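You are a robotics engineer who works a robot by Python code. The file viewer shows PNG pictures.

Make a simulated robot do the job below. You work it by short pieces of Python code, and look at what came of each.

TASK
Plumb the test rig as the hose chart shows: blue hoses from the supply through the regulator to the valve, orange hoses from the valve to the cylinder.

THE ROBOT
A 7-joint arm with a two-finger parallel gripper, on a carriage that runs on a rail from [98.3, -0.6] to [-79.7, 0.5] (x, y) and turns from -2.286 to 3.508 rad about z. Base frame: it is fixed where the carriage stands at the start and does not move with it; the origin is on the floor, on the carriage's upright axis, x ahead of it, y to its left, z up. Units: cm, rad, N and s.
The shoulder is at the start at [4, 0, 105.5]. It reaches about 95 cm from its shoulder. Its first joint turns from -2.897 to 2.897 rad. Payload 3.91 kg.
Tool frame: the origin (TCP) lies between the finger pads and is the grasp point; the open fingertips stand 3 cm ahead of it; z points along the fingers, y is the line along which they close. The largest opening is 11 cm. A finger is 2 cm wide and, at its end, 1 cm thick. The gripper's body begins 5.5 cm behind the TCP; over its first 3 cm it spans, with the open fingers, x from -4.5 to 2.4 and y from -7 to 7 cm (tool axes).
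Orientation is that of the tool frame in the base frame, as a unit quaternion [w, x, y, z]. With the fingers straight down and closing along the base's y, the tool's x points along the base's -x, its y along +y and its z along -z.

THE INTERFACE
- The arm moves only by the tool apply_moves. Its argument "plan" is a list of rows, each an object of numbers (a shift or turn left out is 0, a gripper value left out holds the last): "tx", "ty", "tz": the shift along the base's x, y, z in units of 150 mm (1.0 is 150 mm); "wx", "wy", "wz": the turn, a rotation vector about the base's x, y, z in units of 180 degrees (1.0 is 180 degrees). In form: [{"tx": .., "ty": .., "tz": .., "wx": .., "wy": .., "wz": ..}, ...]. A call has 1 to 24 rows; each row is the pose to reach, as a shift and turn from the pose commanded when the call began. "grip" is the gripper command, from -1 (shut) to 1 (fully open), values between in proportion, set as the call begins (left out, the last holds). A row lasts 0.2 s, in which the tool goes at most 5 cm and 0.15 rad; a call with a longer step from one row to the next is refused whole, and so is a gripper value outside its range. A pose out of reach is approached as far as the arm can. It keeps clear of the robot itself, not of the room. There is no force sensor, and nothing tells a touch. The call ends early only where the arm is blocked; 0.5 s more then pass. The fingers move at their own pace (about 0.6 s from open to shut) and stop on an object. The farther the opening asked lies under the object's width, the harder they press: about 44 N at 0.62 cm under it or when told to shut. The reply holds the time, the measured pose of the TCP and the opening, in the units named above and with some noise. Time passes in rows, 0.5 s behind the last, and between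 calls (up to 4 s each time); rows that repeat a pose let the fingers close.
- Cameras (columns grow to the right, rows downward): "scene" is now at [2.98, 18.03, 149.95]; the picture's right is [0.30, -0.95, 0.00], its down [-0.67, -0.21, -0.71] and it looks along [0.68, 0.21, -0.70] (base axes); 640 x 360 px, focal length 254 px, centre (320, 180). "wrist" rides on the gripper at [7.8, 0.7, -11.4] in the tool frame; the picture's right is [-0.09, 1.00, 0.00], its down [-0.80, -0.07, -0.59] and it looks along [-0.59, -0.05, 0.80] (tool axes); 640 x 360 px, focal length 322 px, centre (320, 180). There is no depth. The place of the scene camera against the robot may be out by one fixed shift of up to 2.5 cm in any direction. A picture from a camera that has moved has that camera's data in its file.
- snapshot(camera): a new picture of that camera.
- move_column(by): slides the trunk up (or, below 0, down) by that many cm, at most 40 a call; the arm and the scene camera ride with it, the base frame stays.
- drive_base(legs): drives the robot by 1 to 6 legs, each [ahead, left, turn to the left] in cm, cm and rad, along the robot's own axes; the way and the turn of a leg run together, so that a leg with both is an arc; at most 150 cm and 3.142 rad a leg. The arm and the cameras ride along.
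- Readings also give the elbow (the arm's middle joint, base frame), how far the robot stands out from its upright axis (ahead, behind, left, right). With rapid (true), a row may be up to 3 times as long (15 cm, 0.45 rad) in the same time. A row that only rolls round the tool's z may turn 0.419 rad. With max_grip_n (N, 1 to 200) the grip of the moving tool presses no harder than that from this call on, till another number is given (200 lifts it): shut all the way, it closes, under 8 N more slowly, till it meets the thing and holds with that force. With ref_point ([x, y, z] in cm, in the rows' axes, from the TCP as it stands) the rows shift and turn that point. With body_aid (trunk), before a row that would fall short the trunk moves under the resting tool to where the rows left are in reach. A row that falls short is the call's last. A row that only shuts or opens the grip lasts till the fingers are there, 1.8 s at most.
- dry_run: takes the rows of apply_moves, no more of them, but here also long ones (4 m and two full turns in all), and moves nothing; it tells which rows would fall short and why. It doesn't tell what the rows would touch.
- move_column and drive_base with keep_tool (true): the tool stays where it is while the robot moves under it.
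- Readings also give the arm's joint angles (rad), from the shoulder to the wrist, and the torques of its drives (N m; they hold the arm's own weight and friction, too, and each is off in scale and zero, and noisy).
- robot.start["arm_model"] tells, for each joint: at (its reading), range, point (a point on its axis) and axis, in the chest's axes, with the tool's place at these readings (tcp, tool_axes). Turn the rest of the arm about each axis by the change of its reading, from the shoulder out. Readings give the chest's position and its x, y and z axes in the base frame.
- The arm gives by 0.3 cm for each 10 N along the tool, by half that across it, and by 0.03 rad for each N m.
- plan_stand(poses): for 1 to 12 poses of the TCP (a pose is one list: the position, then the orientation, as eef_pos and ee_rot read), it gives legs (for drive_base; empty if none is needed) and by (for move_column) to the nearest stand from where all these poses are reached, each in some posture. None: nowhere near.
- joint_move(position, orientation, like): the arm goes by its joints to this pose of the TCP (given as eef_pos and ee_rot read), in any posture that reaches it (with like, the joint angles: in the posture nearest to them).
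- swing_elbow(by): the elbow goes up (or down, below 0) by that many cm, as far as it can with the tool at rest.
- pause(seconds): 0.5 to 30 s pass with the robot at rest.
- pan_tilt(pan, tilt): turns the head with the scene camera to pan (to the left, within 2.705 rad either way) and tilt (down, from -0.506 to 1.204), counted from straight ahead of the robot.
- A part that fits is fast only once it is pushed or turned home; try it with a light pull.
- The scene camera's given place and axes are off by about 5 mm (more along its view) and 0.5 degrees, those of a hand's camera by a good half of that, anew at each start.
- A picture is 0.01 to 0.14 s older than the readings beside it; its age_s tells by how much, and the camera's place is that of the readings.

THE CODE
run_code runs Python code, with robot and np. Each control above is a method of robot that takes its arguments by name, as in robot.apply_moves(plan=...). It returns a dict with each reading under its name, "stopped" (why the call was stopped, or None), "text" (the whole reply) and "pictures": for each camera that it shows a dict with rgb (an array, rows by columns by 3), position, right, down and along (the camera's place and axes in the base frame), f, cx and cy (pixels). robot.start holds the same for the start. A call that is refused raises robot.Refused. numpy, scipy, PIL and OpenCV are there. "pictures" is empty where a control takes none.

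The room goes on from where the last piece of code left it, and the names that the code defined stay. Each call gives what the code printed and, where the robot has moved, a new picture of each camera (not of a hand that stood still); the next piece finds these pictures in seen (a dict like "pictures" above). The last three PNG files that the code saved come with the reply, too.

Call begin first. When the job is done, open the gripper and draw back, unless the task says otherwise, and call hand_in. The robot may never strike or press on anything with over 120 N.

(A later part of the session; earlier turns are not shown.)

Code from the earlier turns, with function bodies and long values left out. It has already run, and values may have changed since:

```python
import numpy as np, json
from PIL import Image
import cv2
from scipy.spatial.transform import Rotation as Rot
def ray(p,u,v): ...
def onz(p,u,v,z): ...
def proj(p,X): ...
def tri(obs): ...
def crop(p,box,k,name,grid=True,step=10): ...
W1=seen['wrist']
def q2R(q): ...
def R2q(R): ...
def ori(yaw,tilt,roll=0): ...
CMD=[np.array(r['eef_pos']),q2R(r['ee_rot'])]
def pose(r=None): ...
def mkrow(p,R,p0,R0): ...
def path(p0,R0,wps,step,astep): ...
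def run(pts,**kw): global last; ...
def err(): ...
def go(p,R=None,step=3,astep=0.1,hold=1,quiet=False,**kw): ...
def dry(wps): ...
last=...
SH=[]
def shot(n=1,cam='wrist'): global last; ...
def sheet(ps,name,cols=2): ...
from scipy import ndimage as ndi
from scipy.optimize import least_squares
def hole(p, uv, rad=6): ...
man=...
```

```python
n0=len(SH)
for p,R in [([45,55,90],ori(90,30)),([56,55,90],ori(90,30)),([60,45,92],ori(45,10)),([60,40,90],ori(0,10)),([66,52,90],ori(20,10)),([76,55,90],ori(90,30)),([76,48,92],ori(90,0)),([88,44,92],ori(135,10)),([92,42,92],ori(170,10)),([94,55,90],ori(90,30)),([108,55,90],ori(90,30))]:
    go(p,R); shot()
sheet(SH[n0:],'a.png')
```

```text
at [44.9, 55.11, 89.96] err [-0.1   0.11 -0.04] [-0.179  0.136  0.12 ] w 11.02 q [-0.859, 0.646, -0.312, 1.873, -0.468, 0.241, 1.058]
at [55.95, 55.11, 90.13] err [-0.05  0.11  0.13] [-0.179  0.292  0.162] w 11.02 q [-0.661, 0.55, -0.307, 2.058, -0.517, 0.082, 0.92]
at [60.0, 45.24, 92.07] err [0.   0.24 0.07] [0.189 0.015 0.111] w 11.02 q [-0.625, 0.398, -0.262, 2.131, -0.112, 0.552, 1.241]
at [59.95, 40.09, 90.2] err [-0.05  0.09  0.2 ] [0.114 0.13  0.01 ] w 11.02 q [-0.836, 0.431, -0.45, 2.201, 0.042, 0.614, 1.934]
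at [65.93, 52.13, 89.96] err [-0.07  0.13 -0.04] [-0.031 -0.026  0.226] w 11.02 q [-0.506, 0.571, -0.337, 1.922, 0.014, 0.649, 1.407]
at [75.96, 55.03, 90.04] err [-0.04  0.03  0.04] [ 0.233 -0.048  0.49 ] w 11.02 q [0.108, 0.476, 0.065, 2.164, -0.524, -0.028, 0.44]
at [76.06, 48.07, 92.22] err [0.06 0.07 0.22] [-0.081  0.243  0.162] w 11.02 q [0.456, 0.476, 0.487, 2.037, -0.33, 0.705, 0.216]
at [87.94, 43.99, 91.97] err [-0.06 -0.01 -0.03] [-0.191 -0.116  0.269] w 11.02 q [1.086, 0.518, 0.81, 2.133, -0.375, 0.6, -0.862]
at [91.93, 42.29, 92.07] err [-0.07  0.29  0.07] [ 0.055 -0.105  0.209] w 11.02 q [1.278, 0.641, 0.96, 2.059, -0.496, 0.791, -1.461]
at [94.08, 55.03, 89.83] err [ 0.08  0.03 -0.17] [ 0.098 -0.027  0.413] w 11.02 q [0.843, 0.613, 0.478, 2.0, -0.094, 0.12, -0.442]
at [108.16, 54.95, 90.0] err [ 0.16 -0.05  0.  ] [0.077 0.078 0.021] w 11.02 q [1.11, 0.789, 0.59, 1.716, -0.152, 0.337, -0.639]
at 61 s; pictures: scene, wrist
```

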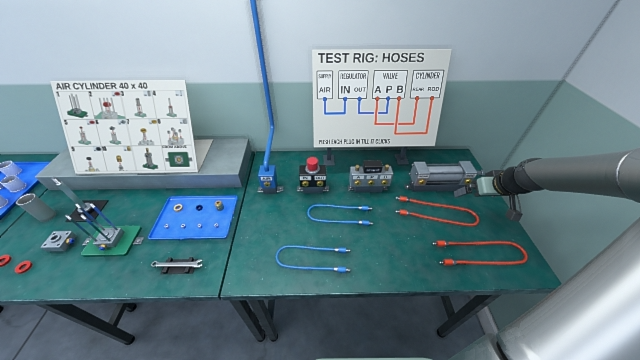

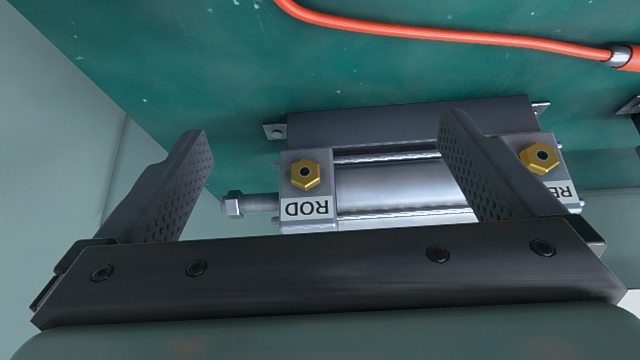

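```python
PORT0=dict(AIR=[42.3,63,86.3],IN=[53.56,63.1,86.3],OUT=[58.6,63.0,86.3],A=[71.54,62.9,86.35],P=[76.1,62.9,86.35],B=[80.7,62.9,86.33],REAR=[93.8,63,86.25],ROD=[109.8,62.93,86.2])
o,d=ray(SH[0],606,93);print(o+d*(63-o[1])/d[1]); PORT0['AIR']=list(o+d*(63-o[1])/d[1])
def specks(p):
    im=p['rgb'].astype(np.float32)
    g=im[...,0]+im[...,1]
    med=cv2.medianBlur(p['rgb'],11).astype(np.float32)
    green=(med[...,1]>med[...,0]+18)&(med[...,1]>med[...,2]-8)
    green[235:]=False
    green=ndi.binary_erosion(green,iterations=5)
    dd=g-(med[...,0]+med[...,1])
    ds=cv2.GaussianBlur(dd,(0,0),0.8)
    mx=(ds==ndi.maximum_filter(ds,7))&(ds>30)&green
    out=[]
    for v,u in zip(*np.nonzero(mx)):
        w=np.clip(ds[v-3:v+4,u-3:u+4]-0.4*ds[v,u],0,None)
        if w.shape!=(7,7):continue
        c=ndi.center_of_mass(w); out.append((u-3+c[1],v-3+c[0]))
    return out
views=SH[:]
det=[(i,u,v,onz(p,u,v,80.0)) for i,p in enumerate(views) for u,v in specks(p)]
det=[d for d in det if 36<d[3][0]<122 and 30<d[3][1]<66]
print(len(det))
from scipy.cluster.hierarchy import fclusterdata
def cluster(det,th):
    lab=fclusterdata(np.array([d[3][:2] for d in det]),th,criterion='distance',method='average')
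    tr=[]
    for l in set(lab):
        m=[det[k] for k in np.nonzero(lab==l)[0]]
        ids=[x[0] for x in m]
        m=[x for x in m if ids.count(x[0])==1]
        if len(m)>=3: tr.append(m)
    return tr
tr=cluster(det,0.5);print(len(tr),sum(map(len,tr)))
pobs={n:[] for n in PORT0}
for n,X in PORT0.items():
    for i,p in enumerate(views):
        if (np.array(X)-p['position'])@p['along']<3: continue
        uv=proj(p,X)
        hh=hole(p,uv,rad=8)
        if hh: pobs[n].append((i,*hh[0]))
    print(n,[o[0] for o in pobs[n]],*tri([(views[i],u,v) for i,u,v in pobs[n]]) if len(pobs[n])>1 else '')
sheet(SH[8:14],'a.png');sheet(SH[14:18],'b.png')
```

```text
[40.951 63.    86.557]
378
56 273
AIR [0, 8, 9] [40.603 63.196 86.337] [array([-0.2,  0.4]), array([-0.3, -0.2]), array([ 0.6, -0.5])]
IN [0, 5, 7, 9, 10] [53.578 63.272 86.307] [array([-0.4,  1. ]), array([-3.8,  1.3]), array([2. , 1.3]), array([2.1, 0. ]), array([-2.7, -0.7])]
OUT [1, 6, 7, 9, 13] [58.675 63.055 86.35 ] [array([-1. ,  0.4]), array([-1.8, -0. ]), array([0.6, 0.5]), array([ 1.4, -0.4]), array([1. , 0.2])]
A [0, 1, 7, 9] [71.549 62.776 86.451] [array([-0.1,  0.1]), array([ 0.2, -0.3]), array([-0.8,  0.4]), array([ 0.9, -0.5])]
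P [0, 1, 6, 7, 9, 13, 17] [76.13  62.832 86.403] [array([-0.2,  0.2]), array([-0.1, -0. ]), array([-1.5,  0. ]), array([0.2, 0.6]), array([ 2.4, -0.8]), array([0.7, 0.2]), array([-0. , -0.1])]
B [0, 1, 2, 6, 13] [80.718 62.917 86.335] [array([-0.1,  0.3]), array([-0. ,  0.2]), array([-0.3, -0.3]), array([-0.3, -0.1]), array([ 0.8, -0.1])]
REAR [1, 2, 3, 4, 13, 17, 18] [93.712 62.869 86.343] [array([-0.7,  0.6]), array([-0.9,  0.3]), array([ 0.7, -0.1]), array([4.1, 2.7]), array([-0.3,  0.4]), array([-1.5,  0.1]), array([-3.2, -0.3])]
ROD [0, 3, 17, 18] [109.66   62.743  86.372] [array([-0.1,  0.6]), array([ 1.5, -0.3]), array([0.2, 0.2]), array([-1. , -0.4])]
at 61 s; pictures: a.png, b.png
```

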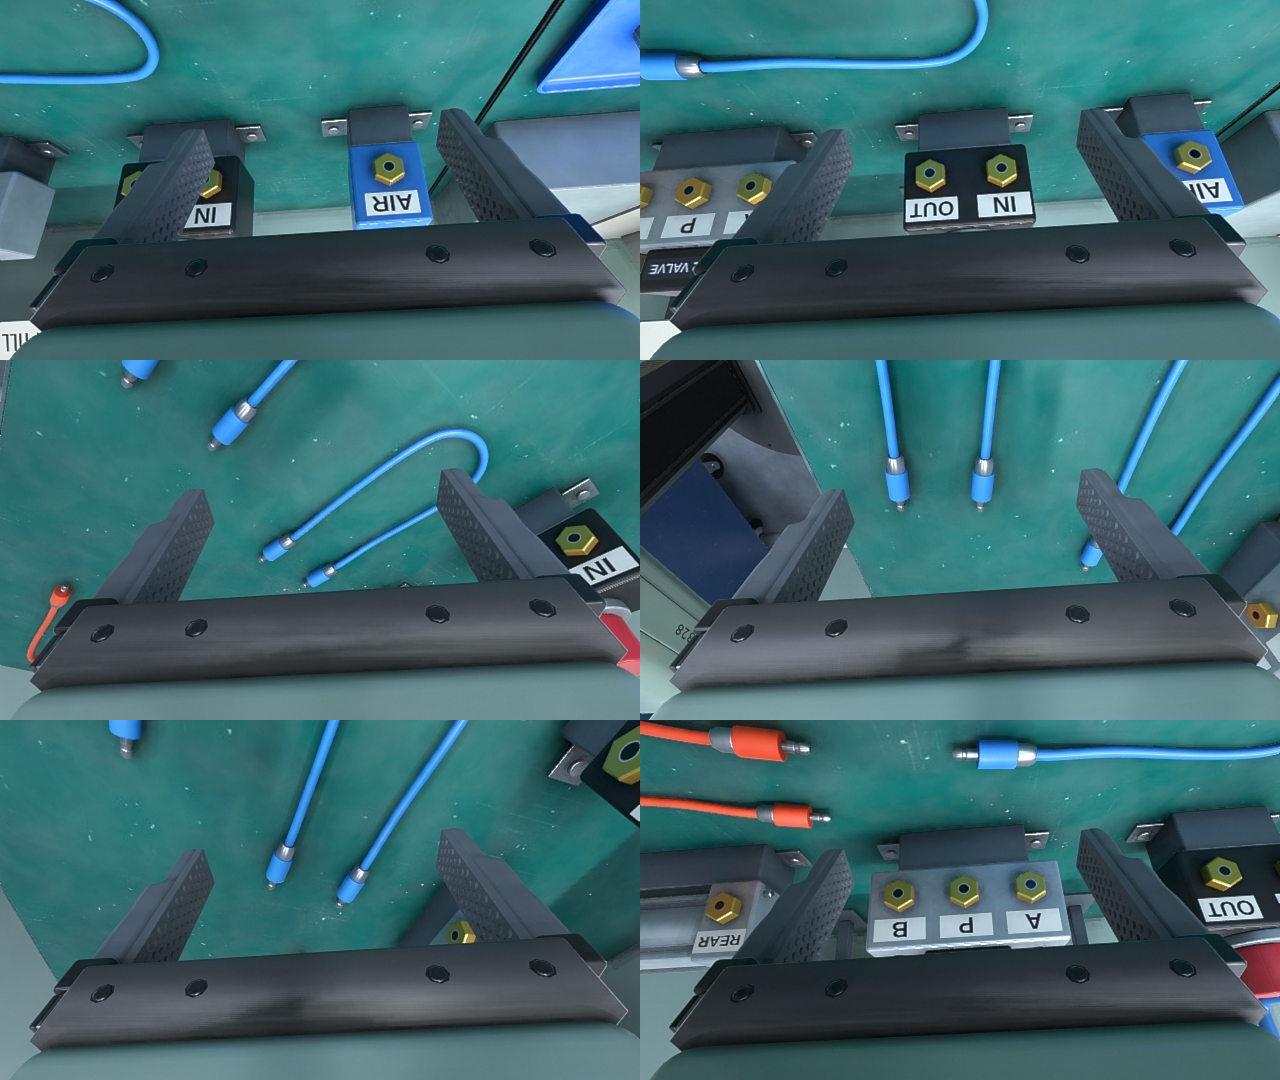

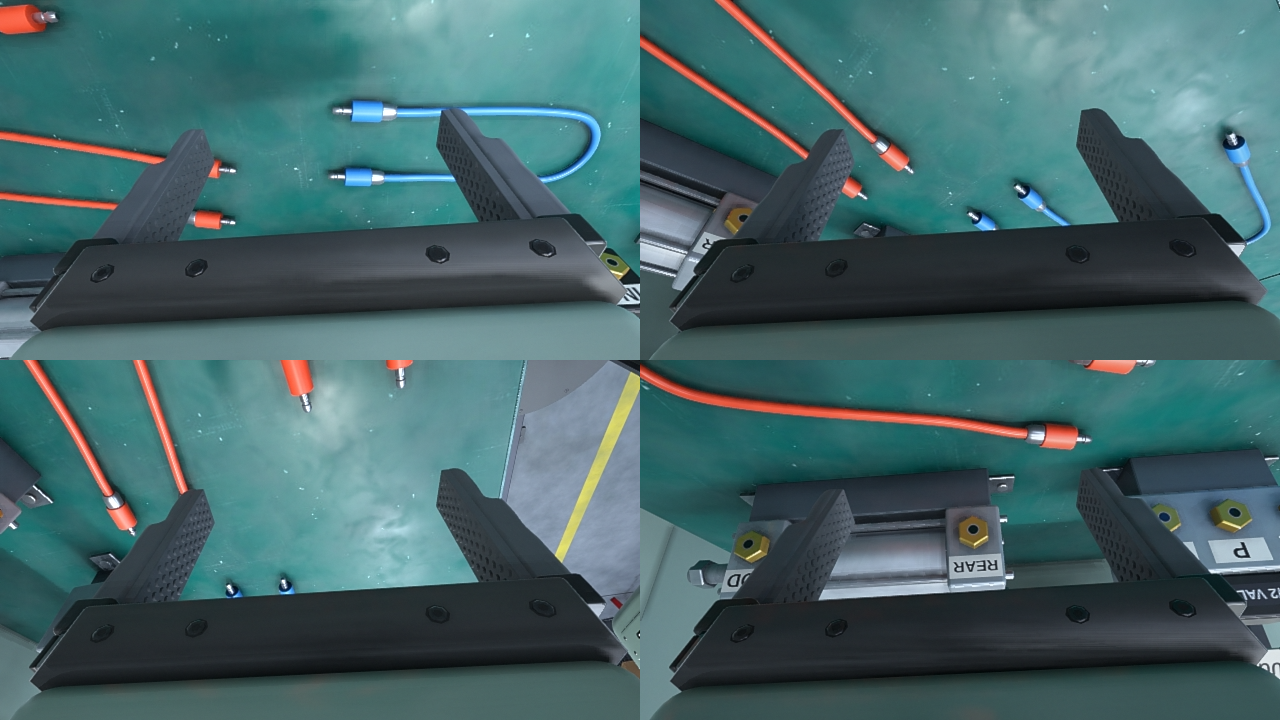

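```python
def Rc(p):
    M=np.column_stack([p['right'],p['down'],p['along']]);U,_,Vt=np.linalg.svd(M);return U@Vt
# nominal camera in tool frame
ts=np.array([p['eef'][1].T@(p['position']-p['eef'][0]) for p in views]);print(ts.mean(0),ts.std(0))
Rs=Rot.from_matrix([p['eef'][1].T@Rc(p) for p in views]);Rtc=Rs.mean().as_matrix();ttc=ts.mean(0);print(Rtc,np.degrees((Rs*Rs.mean().inv()).as_rotvec()).std(0))
names=list(PORT0)
def ba(tr,free_pose=True,intr=(1,1,0)):
    obs=[(i,k,u,v) for k,m in enumerate(tr) for i,u,v,_ in m]+[(i,len(tr)+k,u,v) for k,n in enumerate(names) for i,u,v in pobs[n]]
    obs=np.array(obs);I=obs[:,0].astype(int);K=obs[:,1].astype(int)
    P=np.array([p['position'] for p in views]);RR=np.array([Rc(p) for p in views]);nv=len(views);nt=len(tr)
    x0=np.r_[np.zeros(6),0,0,0,0,0,80,np.array([np.mean([d[3][:2] for d in m],0) for m in tr]).ravel(),np.array([PORT0[n] for n in names]).ravel(),np.zeros(nv*6)]
    def unpack(x):
        X=np.vstack([np.c_[x[12:12+2*nt].reshape(-1,2),np.full(nt,x[11])],x[12+2*nt:12+2*nt+24].reshape(-1,3)])
        return X,x[12+2*nt+24:].reshape(-1,6)
    def f(x):
        X,dp=unpack(x)
        Rv=Rot.from_rotvec(dp[:,3:]).as_matrix()@RR
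        C=P+dp[:,:3]+Rv@x[:3];Rv=Rv@Rot.from_rotvec(x[3:6]).as_matrix()
        c=np.einsum('nji,nj->ni',Rv[I],X[K]-C[I]);n=c[:,:2]/c[:,2:];r2=(n**2).sum(1,keepdims=True)
        uv=n*(1+x[7]*r2+x[10]*r2**2)*322.4*(1+x[6])+[320+x[8],180+x[9]]
        return np.r_[((uv-obs[:,2:])/0.35).ravel(),(dp[:,:3]/(0.06 if free_pose else 1e-4)).ravel(),(dp[:,3:]/(0.002 if free_pose else 1e-6)).ravel(),x[:3]/0.4,x[3:6]/0.008,x[6]/0.02,x[7]/0.2,x[8:10]/2,x[10]/0.02]
    so=least_squares(f,x0,loss='soft_l1',x_scale='jac',max_nfev=40)
    X,dp=unpack(so.x);res=f(so.x)[:2*len(obs)].reshape(-1,2)*0.35
    print('cam',so.x[:3],np.degrees(so.x[3:6]),'f,k,c,k2',so.x[6:11],'table',so.x[11],'med res',np.median(np.linalg.norm(res,axis=1)),'rms',res.std())
    print('dp std',dp[:,:3].std(0),np.degrees(dp[:,3:].std(0)))
    for n,Y in zip(names,X[nt:]):print(n,Y)
    return so.x,X,dp
xb,XB,dpb=ba(tr)
print(np.c_[dpb[:,:3],np.degrees(dpb[:,3:])])
_=ba(tr,False)
```

```text
[  7.74    0.673 -11.335] [0.079 0.09  0.1  ]
[[-0.088 -0.801 -0.592]
 [ 0.996 -0.071 -0.052]
 [-0.    -0.595  0.804]] [0.066 0.076 0.054]
cam [-0.081  0.025  0.453] [-0.026  0.023 -0.022] f,k,c,k2 [-0.     0.001 -0.448 -0.507 -0.001] table 80.25400770422239 med res 0.06838160359016972 rms 0.07546146824165006
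dp std [0.037 0.042 0.038] [0.028 0.045 0.042]
AIR [40.753 63.551 86.236]
IN [53.758 63.442 86.242]
OUT [58.75  63.417 86.233]
A [71.629 63.326 86.244]
P [76.211 63.288 86.249]
B [80.798 63.258 86.253]
REAR [93.682 63.19  86.248]
ROD [109.655  63.083  86.259]
[[ 0.04   0.002 -0.018 -0.023 -0.015 -0.032]
 [ 0.01  -0.011  0.014  0.012 -0.034 -0.043]
 [-0.024  0.017 -0.017  0.009 -0.008  0.063]
 [ 0.023 -0.068  0.042 -0.028  0.005 -0.113]
 [-0.064  0.094  0.063  0.051  0.087  0.014]
 [-0.015  0.027  0.04   0.01  -0.017 -0.033]
 [-0.027  0.009  0.002  0.008  0.007  0.034]
 [ 0.005  0.003  0.009  0.023 -0.032  0.047]
 [ 0.09   0.018 -0.032 -0.024  0.004  0.018]
 [-0.042  0.074 -0.077 -0.03   0.08   0.038]
 [-0.028 -0.005  0.037 -0.024 -0.078  0.012]
 [ 0.052 -0.021  0.002 -0.042 -0.093  0.047]
 [-0.003 -0.014  0.024 -0.011  0.027  0.02 ]
 [-0.03  -0.077  0.033 -0.027  0.018  0.015]
 [ 0.059 -0.057 -0.013  0.019 -0.034 -0.055]
 [-0.028  0.02   0.014 -0.028  0.037  0.004]
 [ 0.015 -0.05  -0.067 -0.055 -0.054  0.009]
 [ 0.006  0.024 -0.033 -0.016  0.004 -0.014]
 [-0.002  0.011 -0.054 -0.058  0.01  -0.032]]
cam [0.001 0.094 0.243] [-0.203 -0.074 -0.046] f,k,c,k2 [ 0.005 -0.001 -0.135  0.266  0.001] table 80.34911809446606 med res 0.5339984806819438 rms 0.6208208367798325
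dp std [0. 0. 0.] [0. 0. 0.]
AIR [40.606 63.743 86.269]
IN [53.774 63.397 86.373]
OUT [58.791 63.401 86.336]
A [71.635 63.156 86.476]
P [76.206 63.201 86.406]
B [80.809 63.279 86.349]
REAR [93.662 63.153 86.388]
ROD [109.609  63.04   86.439]
at 61 s; pictures: none, as the robot has not moved
```

```python
PORT={n:XB[len(tr)+k] for k,n in enumerate(names)};TZ=xb[11];SPK=XB[:len(tr)]
def setR(p,C,R):
    p['position']=C;p['right'],p['down'],p['along']=R.T
def corr(p,dp=np.zeros(6)):
    q=dict(p);R=Rot.from_rotvec(dp[3:]).as_matrix()@Rc(p)
    setR(q,p['position']+dp[:3]+R@xb[:3],R@Rot.from_rotvec(xb[3:6]).as_matrix())
    q['cx']=320+xb[8];q['cy']=180+xb[9];return q
V=[corr(p,d) for p,d in zip(views,dpb)]
RTC=Rtc@Rot.from_rotvec(xb[3:6]).as_matrix();TTC=ttc+Rtc@xb[:3];print(TTC)
def toolof(p):
    R=Rc(p)@RTC.T;return p['position']-R@TTC,R
CT=dict(V[0]);setR(CT,TTC,RTC)   # camera in the tool frame
def grip(w,n=3,**kw):
    global last
    g=-1 if w<=0 else w/5.5-1
    run([(CMD[0],CMD[1])]*n,grip=float(g),**kw);print('width',last['width'])
go([95,48,94],ori(90,15))
go([78,42,92],ori(90,0))
F=[]
F.append(shot(3))
for w in (6,3,1.6):
    grip(w,4);F.append(shot(3))
def multi(ps,box,k,name,cols=2):
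    ims=[]
    for p in ps:
        crop(p,box,k,'_t.png');ims.append(Image.open('_t.png').copy())
    w,h=ims[0].size;rows=(len(ps)+cols-1)//cols
    im=Image.new('RGB',(w*cols,h*rows))
    for i,x in enumerate(ims):im.paste(x,(w*(i%cols),h*(i//cols)))
    import os;os.remove('_t.png');im.save(name)
multi(F,(170,95,480,185),4,'a.png',1)
for w in (11.02,6,3,1.6):
    print(w,[proj(CT,[x,s*w/2,3]) for s in(-1,1) for x in (1,-1)])
```

```text
[  7.459   0.567 -10.986]
at [95.08, 48.03, 94.0] err [0.08 0.03 0.  ] [ 0.114 -0.021  0.161] w 11.02 q [0.892, 0.457, 0.482, 2.021, -0.176, 0.482, -0.353]
at [78.05, 41.98, 91.97] err [ 0.05 -0.02 -0.03] [-0.324 -0.162  0.162] w 11.02 q [0.475, 0.351, 0.412, 2.229, -0.246, 0.607, 0.093]
width 5.98
width 3.0
width 1.56
11.02 [array([204.521, 122.486]), array([216.156, 157.719]), array([438.996, 103.379]), array([433.677, 141.29 ])]
6 [array([256.377, 118.26 ]), array([264.367, 154.078]), array([384.008, 107.86 ]), array([382.773, 145.135])]
3 [array([287.793, 115.701]), array([293.545, 151.874]), array([351.604, 110.501]), array([352.744, 147.403])]
1.6 [array([302.565, 114.497]), array([307.257, 150.839]), array([336.596, 111.724]), array([338.829, 148.454])]
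at 70 s; pictures: scene, wrist, a.png
```

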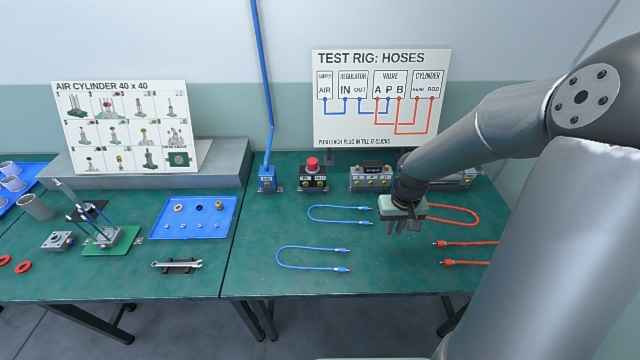

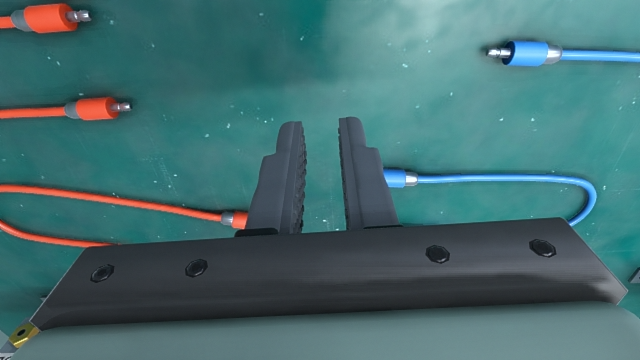

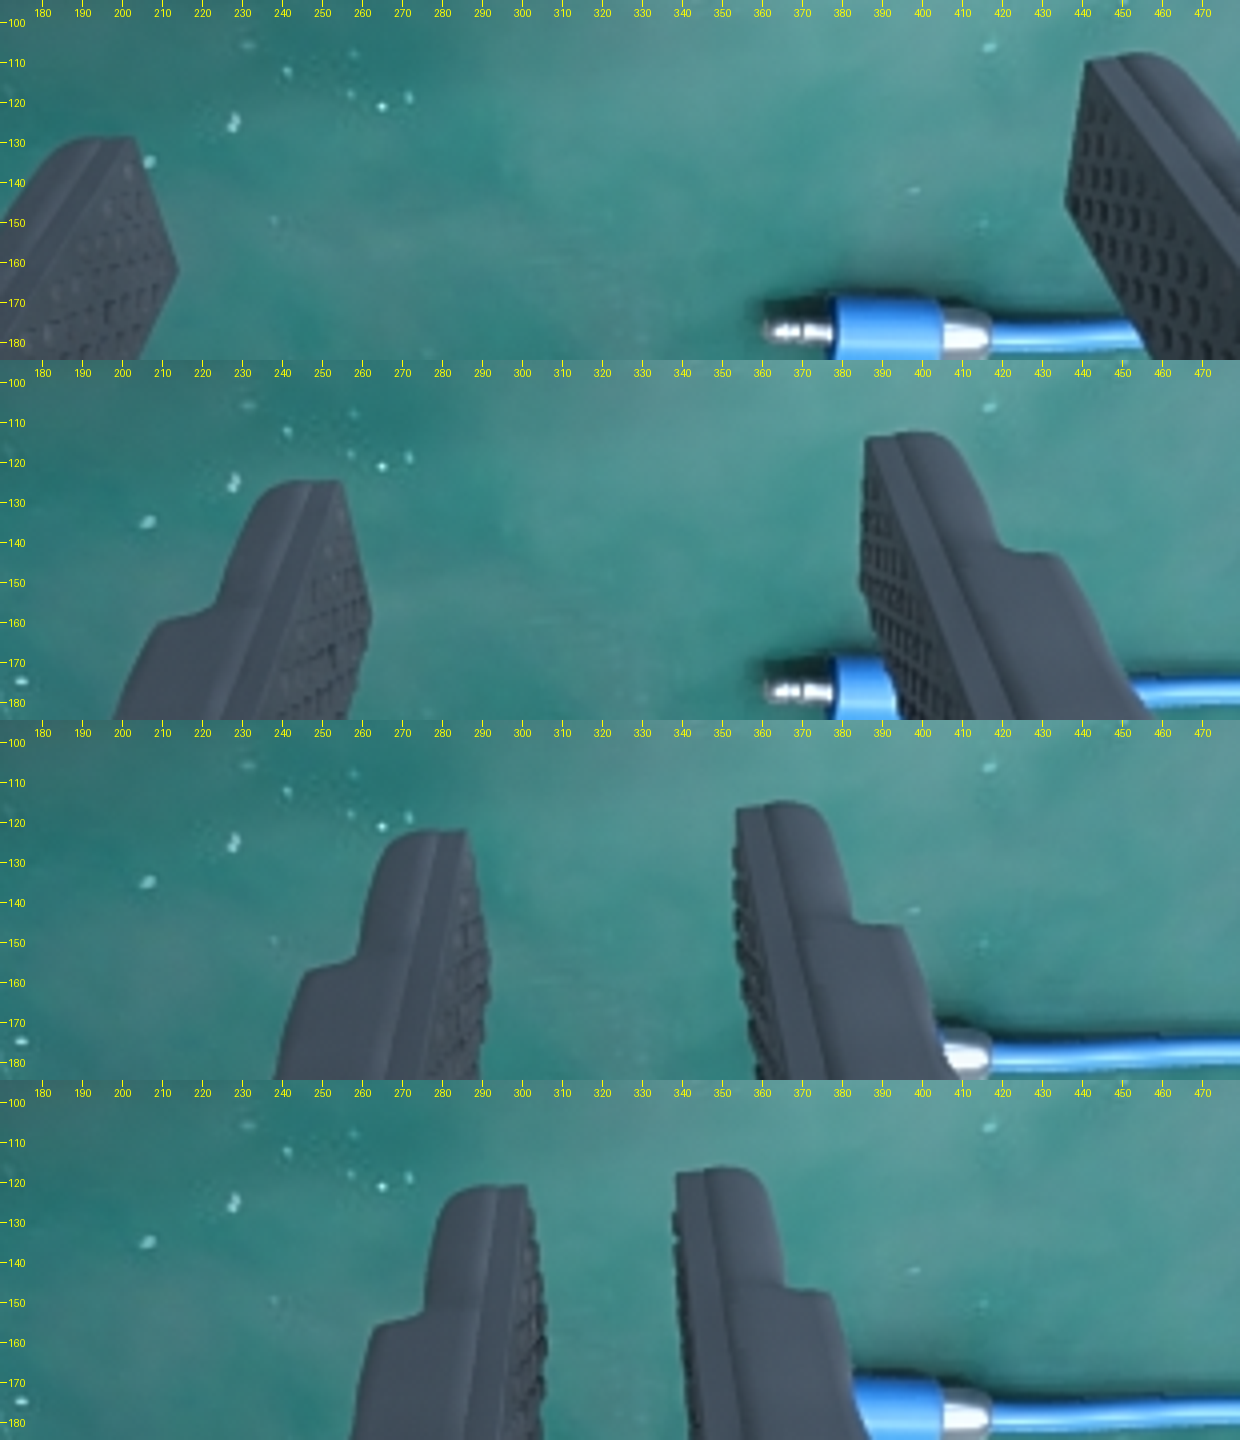

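```python
def fitcorner(obs):
    def f(x): return np.concatenate([proj(CT,[x[0],x[1]+s*(w/2+x[3]),x[2]])-uv for s,w,uv in obs])
    so=least_squares(f,[1,0,3,0]);return so.x,np.abs(so.fun).max()
print(fitcorner([(-1,11.02,(203,128.7)),(-1,5.98,(254.6,124.5)),(-1,3,(285.8,122)),(-1,1.56,(301,120.7)),(1,11.02,(440.8,109.7)),(1,5.98,(385.6,114.2)),(1,3,(353.5,116.7)),(1,1.56,(338.5,117.8))]))
print(fitcorner([(-1,11.02,(214,162)),(-1,5.98,(262.3,158)),(1,11.02,(435.5,145.5)),(1,5.98,(384.3,149.5))]))
def projN(p,X):
    d=np.atleast_2d(X)-p['position'];z=d@p['along']
    return np.c_[p['cx']+p['f']*(d@p['right'])/z,p['cy']+p['f']*(d@p['down'])/z]
def adir(yaw,pitch):
    y,t=np.radians([yaw,pitch]);return np.array([np.cos(y)*np.cos(t),np.sin(y)*np.cos(t),np.sin(t)])
def outline(p,c,a,r,L,n=10):
    v=p['position']-c;vp=v-a*(v@a);D=np.linalg.norm(vp);e1=vp/D;e2=np.cross(a,e1)
    th=np.arccos(min(r/D,0.999));pts=[];kind=[]
    s=np.linspace(-0.38,0.38,n)*L;ts=np.linspace(-0.72,0.72,n)*th
    P=[];T=[]
    for sg in(-1,1):
        P.append(c+np.outer(s,a)+r*(np.cos(th)*e1+sg*np.sin(th)*e2));T.append(np.tile(a,(n,1)))
    for sg in(-1,1):
        P.append(c+sg*L/2*a+r*(np.outer(np.cos(ts),e1)+np.outer(np.sin(ts),e2)));T.append(np.outer(-np.sin(ts),e1)+np.outer(np.cos(ts),e2))
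    P=np.vstack(P);T=np.vstack(T);uv=projN(p,P);t=projN(p,P+0.01*T)-uv;t/=np.linalg.norm(t,axis=1,keepdims=True)
    N=np.c_[t[:,1],-t[:,0]];cen=projN(p,c+e1*r*0.7)[0]
    ins=np.vstack([np.tile(projN(p,c)[0],(2*n,1)),projN(p,P[2*n:3*n]+0.3*a),projN(p,P[3*n:]-0.3*a)])
    N*=np.sign(((uv-ins)*N).sum(1))[:,None]
    return uv,N
def cness(p,col):
    im=p['rgb'].astype(np.float32)
    return im[...,2]-(0.5*im[...,0]+0.5*im[...,1]) if col=='b' else im[...,0]-(0.5*im[...,1]+0.5*im[...,2])
def edges(M,uv,N,rng):
    s=np.arange(-rng-1.5,rng+1.51,0.25);out=np.full(len(uv),np.nan)
    for i in range(len(uv)):
        q=uv[i]+np.outer(s,N[i])
        if q.min()<1 or q[:,0].max()>638 or q[:,1].max()>358: continue
        pr=ndi.map_coordinates(M,[q[:,1],q[:,0]],order=1)
        g=(pr[:-8]-pr[8:]);k=np.argmax(g)
        if g[k]<25 or pr[k]<45 or pr[k+8]>50 or k==0 or k==len(g)-1: continue
        lo,hi=max(k-2,0),min(k+10,len(pr)-1);mid=(pr[lo]+pr[hi])/2
        for j in range(lo,hi):
            if pr[j]>=mid>pr[j+1]: out[i]=s[j]+0.25*(pr[j]-mid)/(pr[j]-pr[j+1]);break
    return out
PR,PL=0.8,2.2
def fitplug(ps,c,yaw,col,pitch=0,dims=False,prior=None,rngs=(6,4,3,2,2),verbose=True):
    Ms=[cness(p,col) for p in ps];x=np.r_[c,yaw,pitch,PR,PL].astype(float);x0=x.copy()
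    sig=np.array([2,2,2,30,30,.5,.5] if dims else [2,2,2,30,30,1e-4,1e-4],float)
    if prior is not None: sig[:5]=prior
    for rng in rngs:
        E=[]
        for p,M in zip(ps,Ms):
            uv,N=outline(p,x[:3],adir(x[3],x[4]),x[5],x[6]);e=edges(M,uv,N,rng);ok=~np.isnan(e)
            E.append((ok,(uv+N*e[:,None])[ok],N[ok]))
        def f(x):
            return np.concatenate([((outline(p,x[:3],adir(x[3],x[4]),x[5],x[6])[0][ok]-t)*N).sum(1)/0.3 for p,(ok,t,N) in zip(ps,E)]+[(x-x0)/sig])
        so=least_squares(f,x,loss='soft_l1',x_scale=[.1,.1,.1,3,3,.05,.05]);x=so.x
    if verbose: print('plug',x,'n',[int(e[0].sum()) for e in E],'res',round(float(np.median(np.abs(so.fun[:-7]))*0.3),2))
    return x
def drawplug(p,x,name,k=8,h=45,extra=()):
    from PIL import ImageDraw
    a=adir(x[3],x[4]);uv,N=outline(p,x[:3],a,x[5],x[6]);c=projN(p,x[:3])[0].astype(int)
    box=(c[0]-h,c[1]-h,c[0]+h,c[1]+h);crop(p,box,k,name);im=Image.open(name).copy();d=ImageDraw.Draw(im)
    for pts,colr in ((uv,'yellow'),(projN(p,[x[:3]+a*s for s in (x[6]/2,x[6]/2+0.5,x[6]/2+1,x[6]/2+1.5)]),'magenta'),(projN(p,extra) if len(extra) else [],'lime')):
        for u,v in pts:
            X,Y=(u-box[0]+.5)*k,(v-box[1]+.5)*k;d.ellipse([X-2,Y-2,X+2,Y+2],fill=colr)
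    im.save(name)
x=fitplug([V[i] for i in (4,5,6,10,12,14)],[73.6,50.6,81.05],-2,'b',dims=True)
x2=fitplug([V[i] for i in (4,5,12,14,0)],[73.8,56.6,81.05],-2,'b',dims=True)
x3=fitplug([V[i] for i in (1,2,3,4,13,14,16,17)],[87.6,61.2,81.05],175,'o',dims=True)
drawplug(V[14],x,'a.png');drawplug(V[13],x2,'b.png');drawplug(V[13],x3,'c.png')
```

```text
(array([ 0.737, -0.023,  2.887,  0.102]), np.float64(0.22191411145200846))
(array([-1.165, -0.028,  2.869,  0.099]), np.float64(0.3678549944241638))
plug [72.975 50.997 80.927 -7.813  1.268  0.733  2.309] n [27, 22, 16, 19, 24, 25] res 0.25
plug [73.722 56.969 80.92  -8.003  2.079  0.742  2.289] n [17, 15, 15, 23, 14] res 0.19
code14:14: RuntimeWarning: invalid value encountered in arccos
  th=np.arccos(min(r/D,0.999));pts=[];kind=[]
plug [ 87.646  60.692  80.941 166.238   0.987   0.748   2.283] n [39, 37, 37, 39, 33, 39, 37, 38] res 0.23
at 70 s; pictures: a.png, b.png, c.png
```

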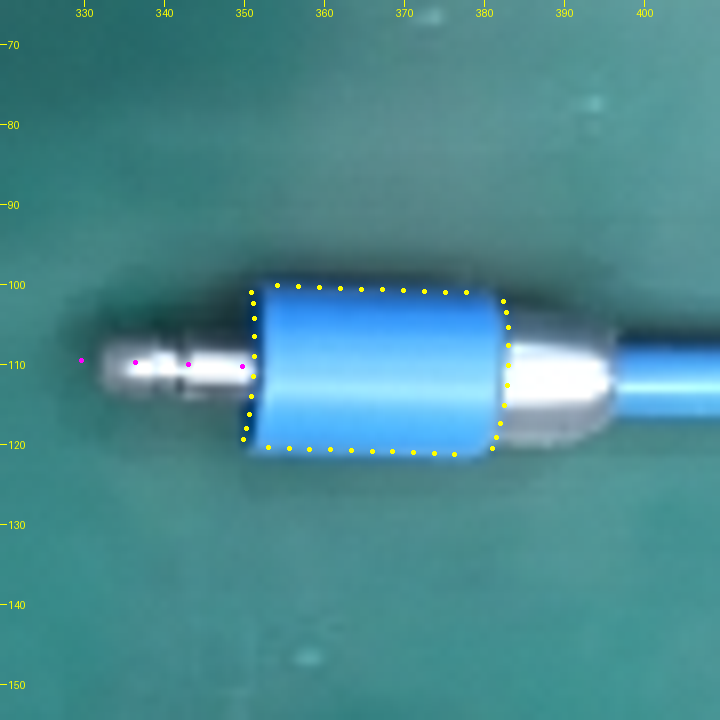

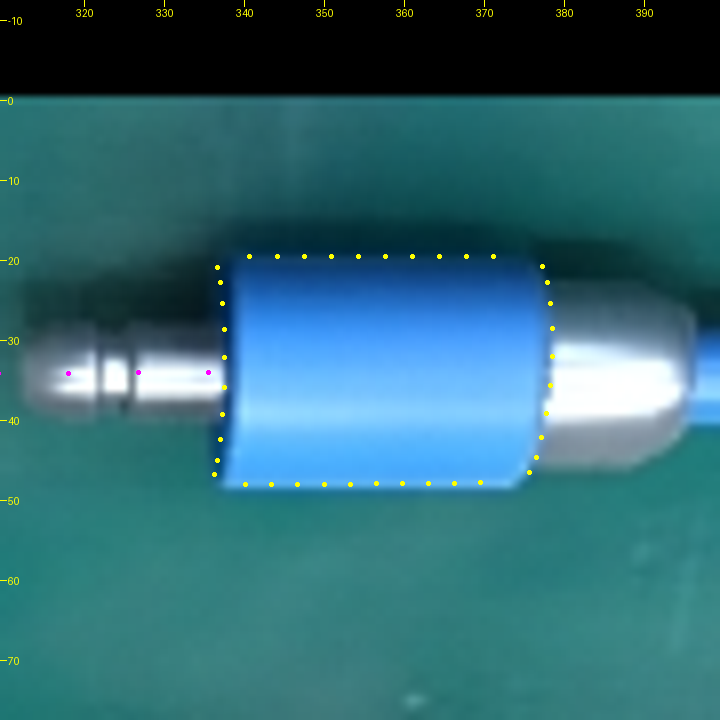

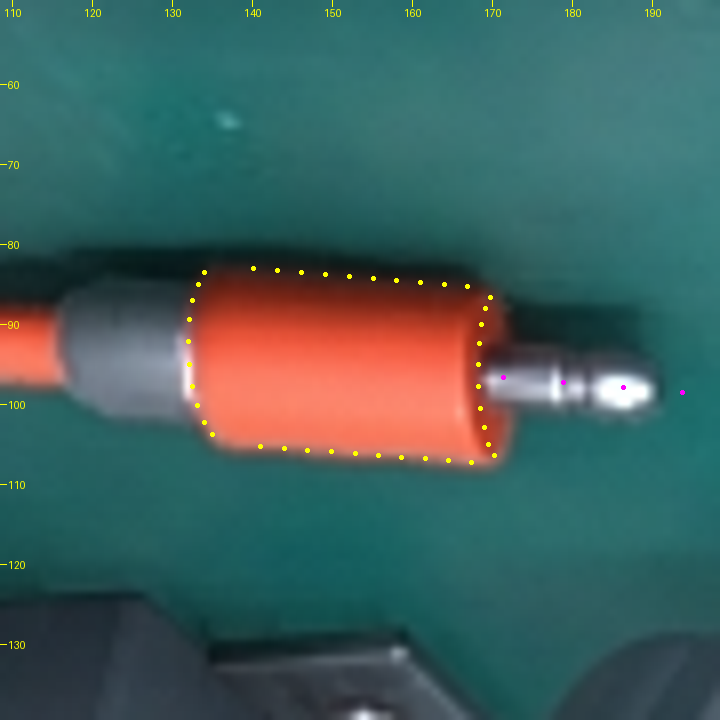

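```python
PR,PL,NOSE=0.75,2.26,1.33
def addmap(ps):
    global SPK
    for p in ps:
        for u,v in specks(p):
            X=onz(p,u,v,TZ)
            if 34<X[0]<123 and 30<X[1]<70 and np.linalg.norm(X-p['position'])<36 and np.min(np.linalg.norm(SPK-X,axis=1))>0.5: SPK=np.vstack([SPK,X])
addmap(V);print(len(SPK))
FREE=set(PORT)
def loc(p,verbose=True):
    q=corr(p);sp=np.array(specks(p)).reshape(-1,2);dp=np.zeros(6);hs=[]
    for n in FREE:
        if (PORT[n]-q['position'])@q['along']>5:
            uv=proj(q,PORT[n])
            if uv[1]<222:
                hh=hole(p,uv,rad=6)
                if hh: hs.append((PORT[n],hh[0]))
    for th in (5,2.5,1.0):
        M=[h for h in hs if np.linalg.norm(proj(q,h[0])-h[1])<th+0.5]
        front=SPK[(SPK-q['position'])@q['along']>4];uv=projN(q,front)
        for s_ in sp:
            d=np.linalg.norm(uv-s_,axis=1);k=d.argmin()
            if d[k]<th: M.append((front[k],s_))
        if len(M)==0: break
        X=np.array([m[0] for m in M]);U=np.array([m[1] for m in M])
        so=least_squares(lambda d:np.r_[((projN(corr(p,d),X)-U)/0.3).ravel(),d[:3]/0.06,d[3:]/0.0012],dp,loss='soft_l1',x_scale=[.05]*3+[.001]*3);dp=so.x;q=corr(p,dp)
    if verbose: print(' loc n',len(M),'dp',dp[:3],np.degrees(dp[3:]),'res',round(float(np.median(np.abs(so.fun[:-6]))*0.3),2) if len(M) else None)
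    return q
def look(n=2,verbose=True): return loc(shot(n),verbose)
TILT=15
def grasp_pose(x,clear=0.1,back=0.35,tilt=None):
    tilt=TILT if tilt is None else tilt
    R=ori(x[3],tilt);f=adir(x[3],0)
    corner=np.r_[x[:2],TZ+clear]-f*(0.86+back)
    return corner-R@np.array([0.79,-0.025,2.93]),R
def lowest(p):
    t,R=toolof(p);return min((t+R@[xx,yy,2.93])[2] for xx in(0.79,-1.21) for yy in(-1.5,1.5))-TZ
def servo(goal,R,n=3,tol=0.05,atol=0.35,verbose=True,**kw):
    for i in range(n+1):
        p=look(verbose=False);t,Rm=toolof(p);e=goal-t;w=Rot.from_matrix(R@Rm.T).as_rotvec()
        if verbose: print('  servo e',e,np.degrees(w),'low',round(lowest(p),2))
        if (np.abs(e).max()<tol and np.degrees(np.linalg.norm(w))<atol) or i==n: return p
        go(CMD[0]+e,Rot.from_rotvec(w).as_matrix()@CMD[1],quiet=True,**kw)
c=onz(V[11],343,128,81);print(c)
xp=fitplug([V[10],V[11],V[4]],c,-5,'b')
g,R=grasp_pose(xp);print(g)
grip(3.6)
go(g+[0,0,8],R);p1=look()
go(g+[0,0,3],R);p2=look()
xp=fitplug([p1,p2,V[10],V[11]],xp[:3],xp[3],'b');drawplug(p2,xp,'a.png')
```

```text
104
[65.047 41.559 81.   ]
plug [64.663 41.511 80.902 -6.687  2.918  0.75   2.26 ] n [21, 19, 0] res 0.1
[63.469 41.676 83.389]
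width 3.58
at [63.52, 42.01, 91.52] err [0.051 0.334 0.131] [-0.046 -0.073 -0.024] w 3.58 q [-0.408, 0.401, -0.03, 2.143, -0.325, 0.747, 2.306]
 loc n 25 dp [0.03  0.03  0.031] [-0.035 -0.018 -0.006] res 0.06
at [63.44, 41.9, 86.43] err [-0.029  0.224  0.041] [-0.174 -0.065  0.075] w 3.58 q [-0.429, 0.517, -0.056, 2.155, -0.354, 0.623, 2.349]
 loc n 19 dp [-0.121  0.221  0.116] [-0.036 -0.011  0.076] res 0.06
plug [64.61  41.497 80.957 -6.69   1.96   0.75   2.26 ] n [26, 33, 22, 15] res 0.15
at 77 s; pictures: scene, wrist, a.png
```

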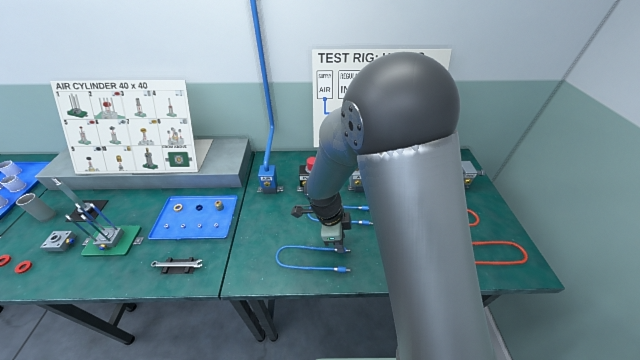

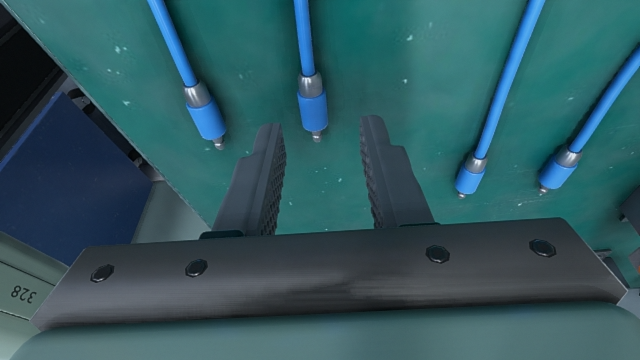

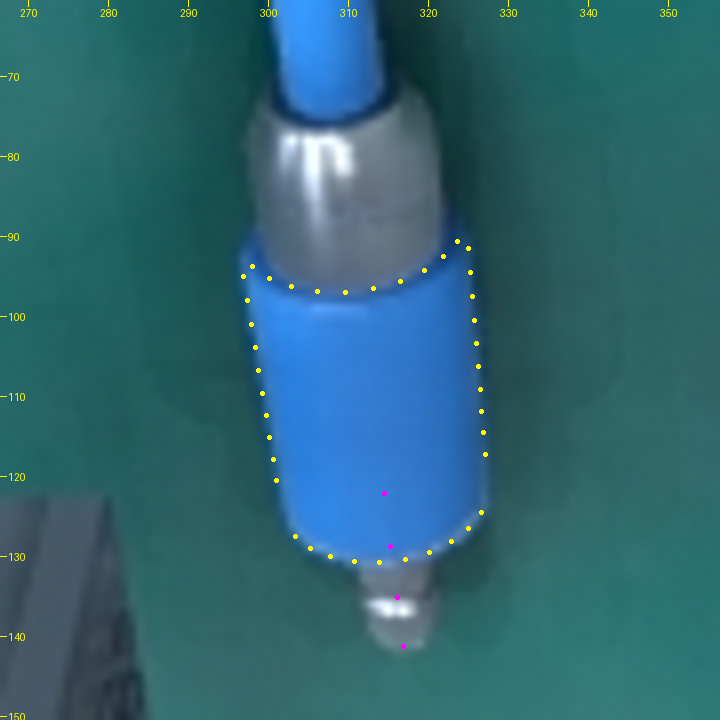

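```python
g,R=grasp_pose(xp)
grip(3.0)
go(g+[0,0,0.8],R,step=1)
p=servo(g+[0,0,0.8],R,n=2,tol=0.08)
go(CMD[0]-[0,0,0.7],step=0.5)
p=servo(g,R,n=2,tol=0.06)
pg=p
crop(p,(260,70,380,200),6,'a.png')
```

```text
width 2.97
at [63.36, 41.71, 84.21] err [-0.056  0.048  0.021] [-0.174 -0.065  0.078] w 2.97 q [-0.422, 0.571, -0.045, 2.159, -0.386, 0.572, 2.391]
  servo e [ 0.048 -0.302 -0.07 ] [ 0.134 -0.038 -0.045] low 0.97
  servo e [ 0.053 -0.009 -0.071] [ 0.142 -0.04  -0.04 ] low 0.97
at [63.57, 41.56, 83.41] err [ 0.105  0.2   -0.009] [-0.308 -0.027  0.122] w 2.97 q [-0.431, 0.585, -0.054, 2.166, -0.391, 0.55, 2.402]
  servo e [-0.013 -0.024 -0.106] [ 0.112 -0.101 -0.046] low 0.2
  servo e [-0.009 -0.003 -0.005] [-0.358 -0.033 -0.043] low 0.1
  servo e [-0.018 -0.027 -0.001] [ 0.172 -0.08  -0.006] low 0.1
at 84 s; pictures: scene, wrist, a.png
```

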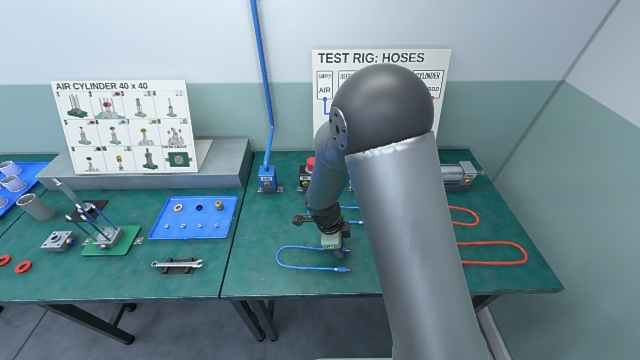

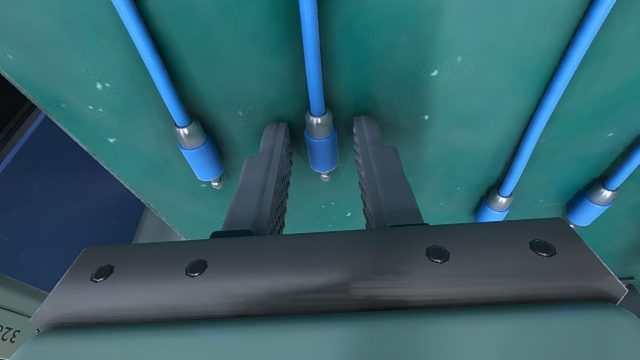

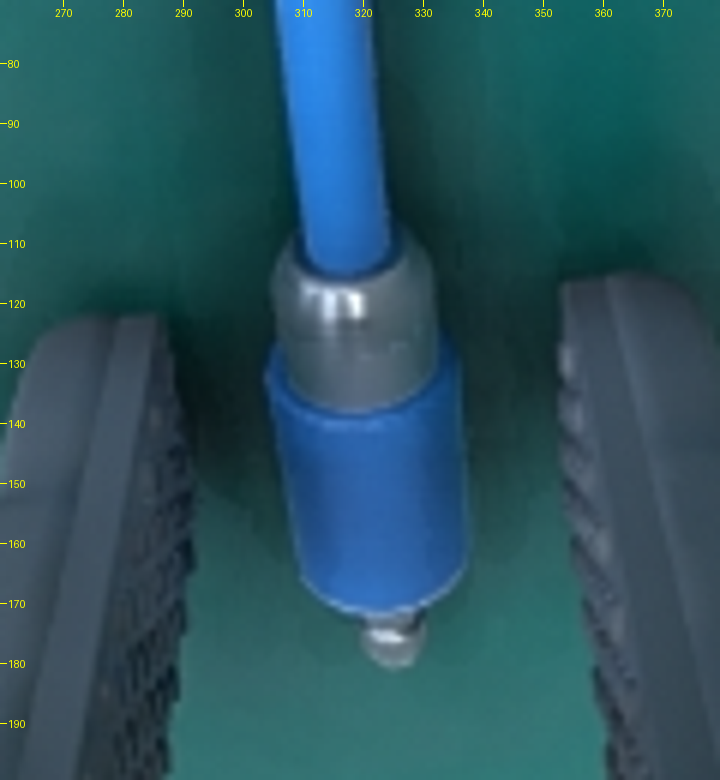

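```python
RH=ori(0,TILT)
def handview(p):
    q=dict(p);setR(q,RH@TTC,RH@RTC);q['cx']=320+xb[8];q['cy']=180+xb[9];return q
def tohand(p,x):
    t,R=toolof(p);M=RH@R.T;c=M@(x[:3]-t);a=M@adir(x[3],x[4])
    return np.r_[c,np.degrees(np.arctan2(a[1],a[0])),np.degrees(np.arcsin(a[2])),PR,PL]
h0=tohand(pg,xp);print('expected',h0)
print(fitplug([handview(pg)],h0[:3],h0[3],'b',pitch=h0[4],prior=[.3,.3,.3,5,5]))
grip(0,5,max_grip_n=200)
pc=look(3)
h1=fitplug([handview(pc)],h0[:3],0,'b',pitch=h0[4],prior=[.3,.3,.3,5,5],rngs=(3,2,2))
go(CMD[0]+[0,0,5],step=1)
pl=look(3)
h2=fitplug([handview(pl)],h0[:3],0,'b',pitch=h0[4],prior=[.3,.3,.3,5,5],rngs=(3,2,2))
multi([pg,pc,pl],(290,95,355,195),7,'a.png',3)
drawplug(handview(pl),h2,'b.png')
```

```text
expected [ 1.193 -0.046 -2.431 -0.013  2.019  0.75   2.26 ]
plug [ 1.33  -0.045 -2.573  0.11   2.595  0.75   2.26 ] n [37] res 0.12
[ 1.33  -0.045 -2.573  0.11   2.595  0.75   2.26 ]
width 1.31
 loc n 13 dp [-0.002  0.008  0.03 ] [ 0.008 -0.037 -0.085] res 0.05
plug [ 1.918 -0.074 -3.042 -0.342  5.616  0.75   2.26 ] n [26] res 0.21
at [63.5, 41.47, 88.26] err [ 0.058  0.137 -0.048] [0.065 0.327 0.224] w 1.31 q [-0.419, 0.466, -0.037, 2.169, -0.353, 0.66, 2.346]
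 loc n 18 dp [-0.022  0.042 -0.025] [-0.003  0.057 -0.033] res 0.06
plug [ 1.279 -0.008 -2.502 -0.828  2.269  0.75   2.26 ] n [15] res 0.1
at 88 s; pictures: scene, wrist, a.png, b.png
```

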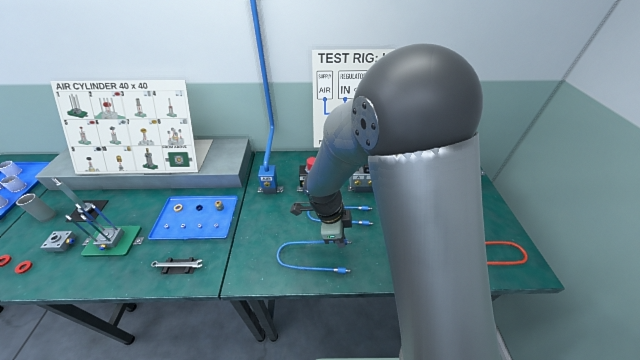

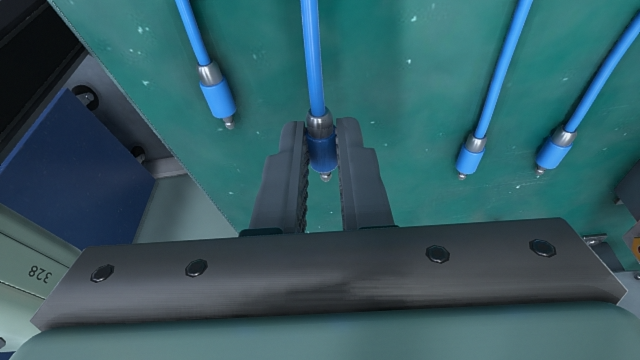

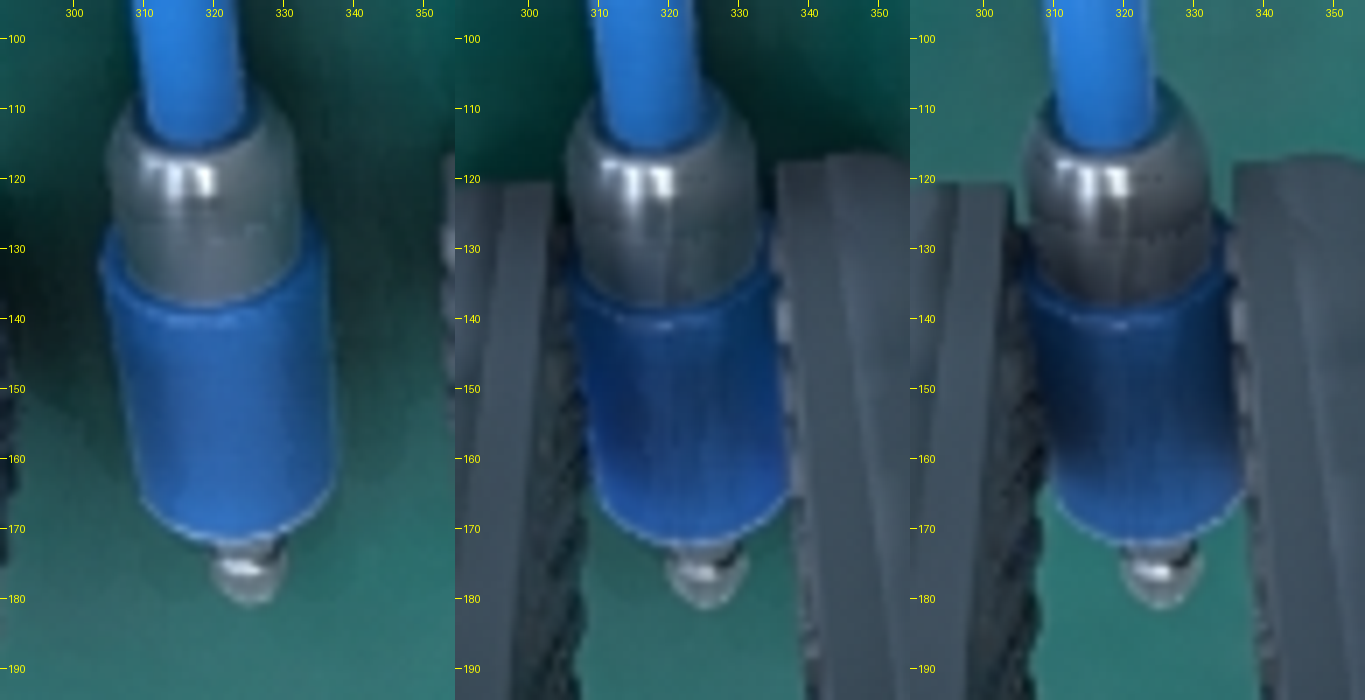

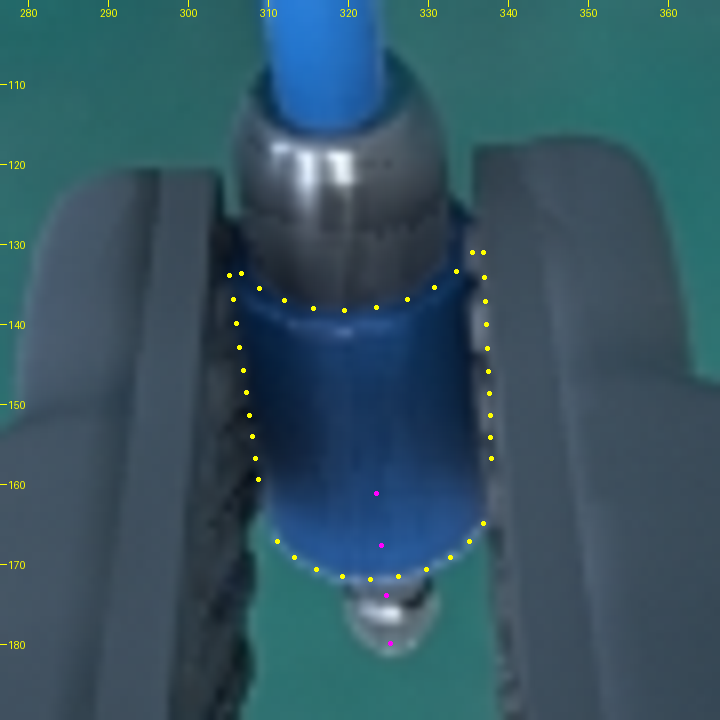

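```python
HP=np.array([1.24,-0.02,-2.46,-0.3,1.5])
def plugpose(c,yaw,pitch=0,hp=None):
    # tool pose that puts the held plug's centre at c with this heading
    hp=HP if hp is None else hp
    def fr(y,p_): return Rot.from_euler('ZY',[y,-p_],degrees=True).as_matrix()
    M=fr(yaw,pitch)@fr(hp[3],hp[4]).T
    return np.array(c,float)-M@hp[:3],M@RH
def carry(wps,step=1.5,astep=0.07):
    pts=path(CMD[0],CMD[1],[plugpose(*w) for w in wps],step,astep);run(pts+[pts[-1]]);print(last['eef_pos'],*err(),last['width'],last['joint angles'])
def scene(name='s.png',box=(230,140,540,300),k=4):
    p=robot.snapshot(camera='scene')['pictures']['scene'];crop(p,box,k,name);return p
carry([([55,44,86],20),([47,49,86],55)])
sp=scene()
```

```text
[46.3, 48.2, 88.55] [-0.015  0.155  0.058] [ 0.09  -0.081  0.05 ] 1.31 [-0.468, 0.623, 0.227, 1.864, -0.592, 0.67, 1.702]
at 92 s; pictures: scene, wrist, s.png
```

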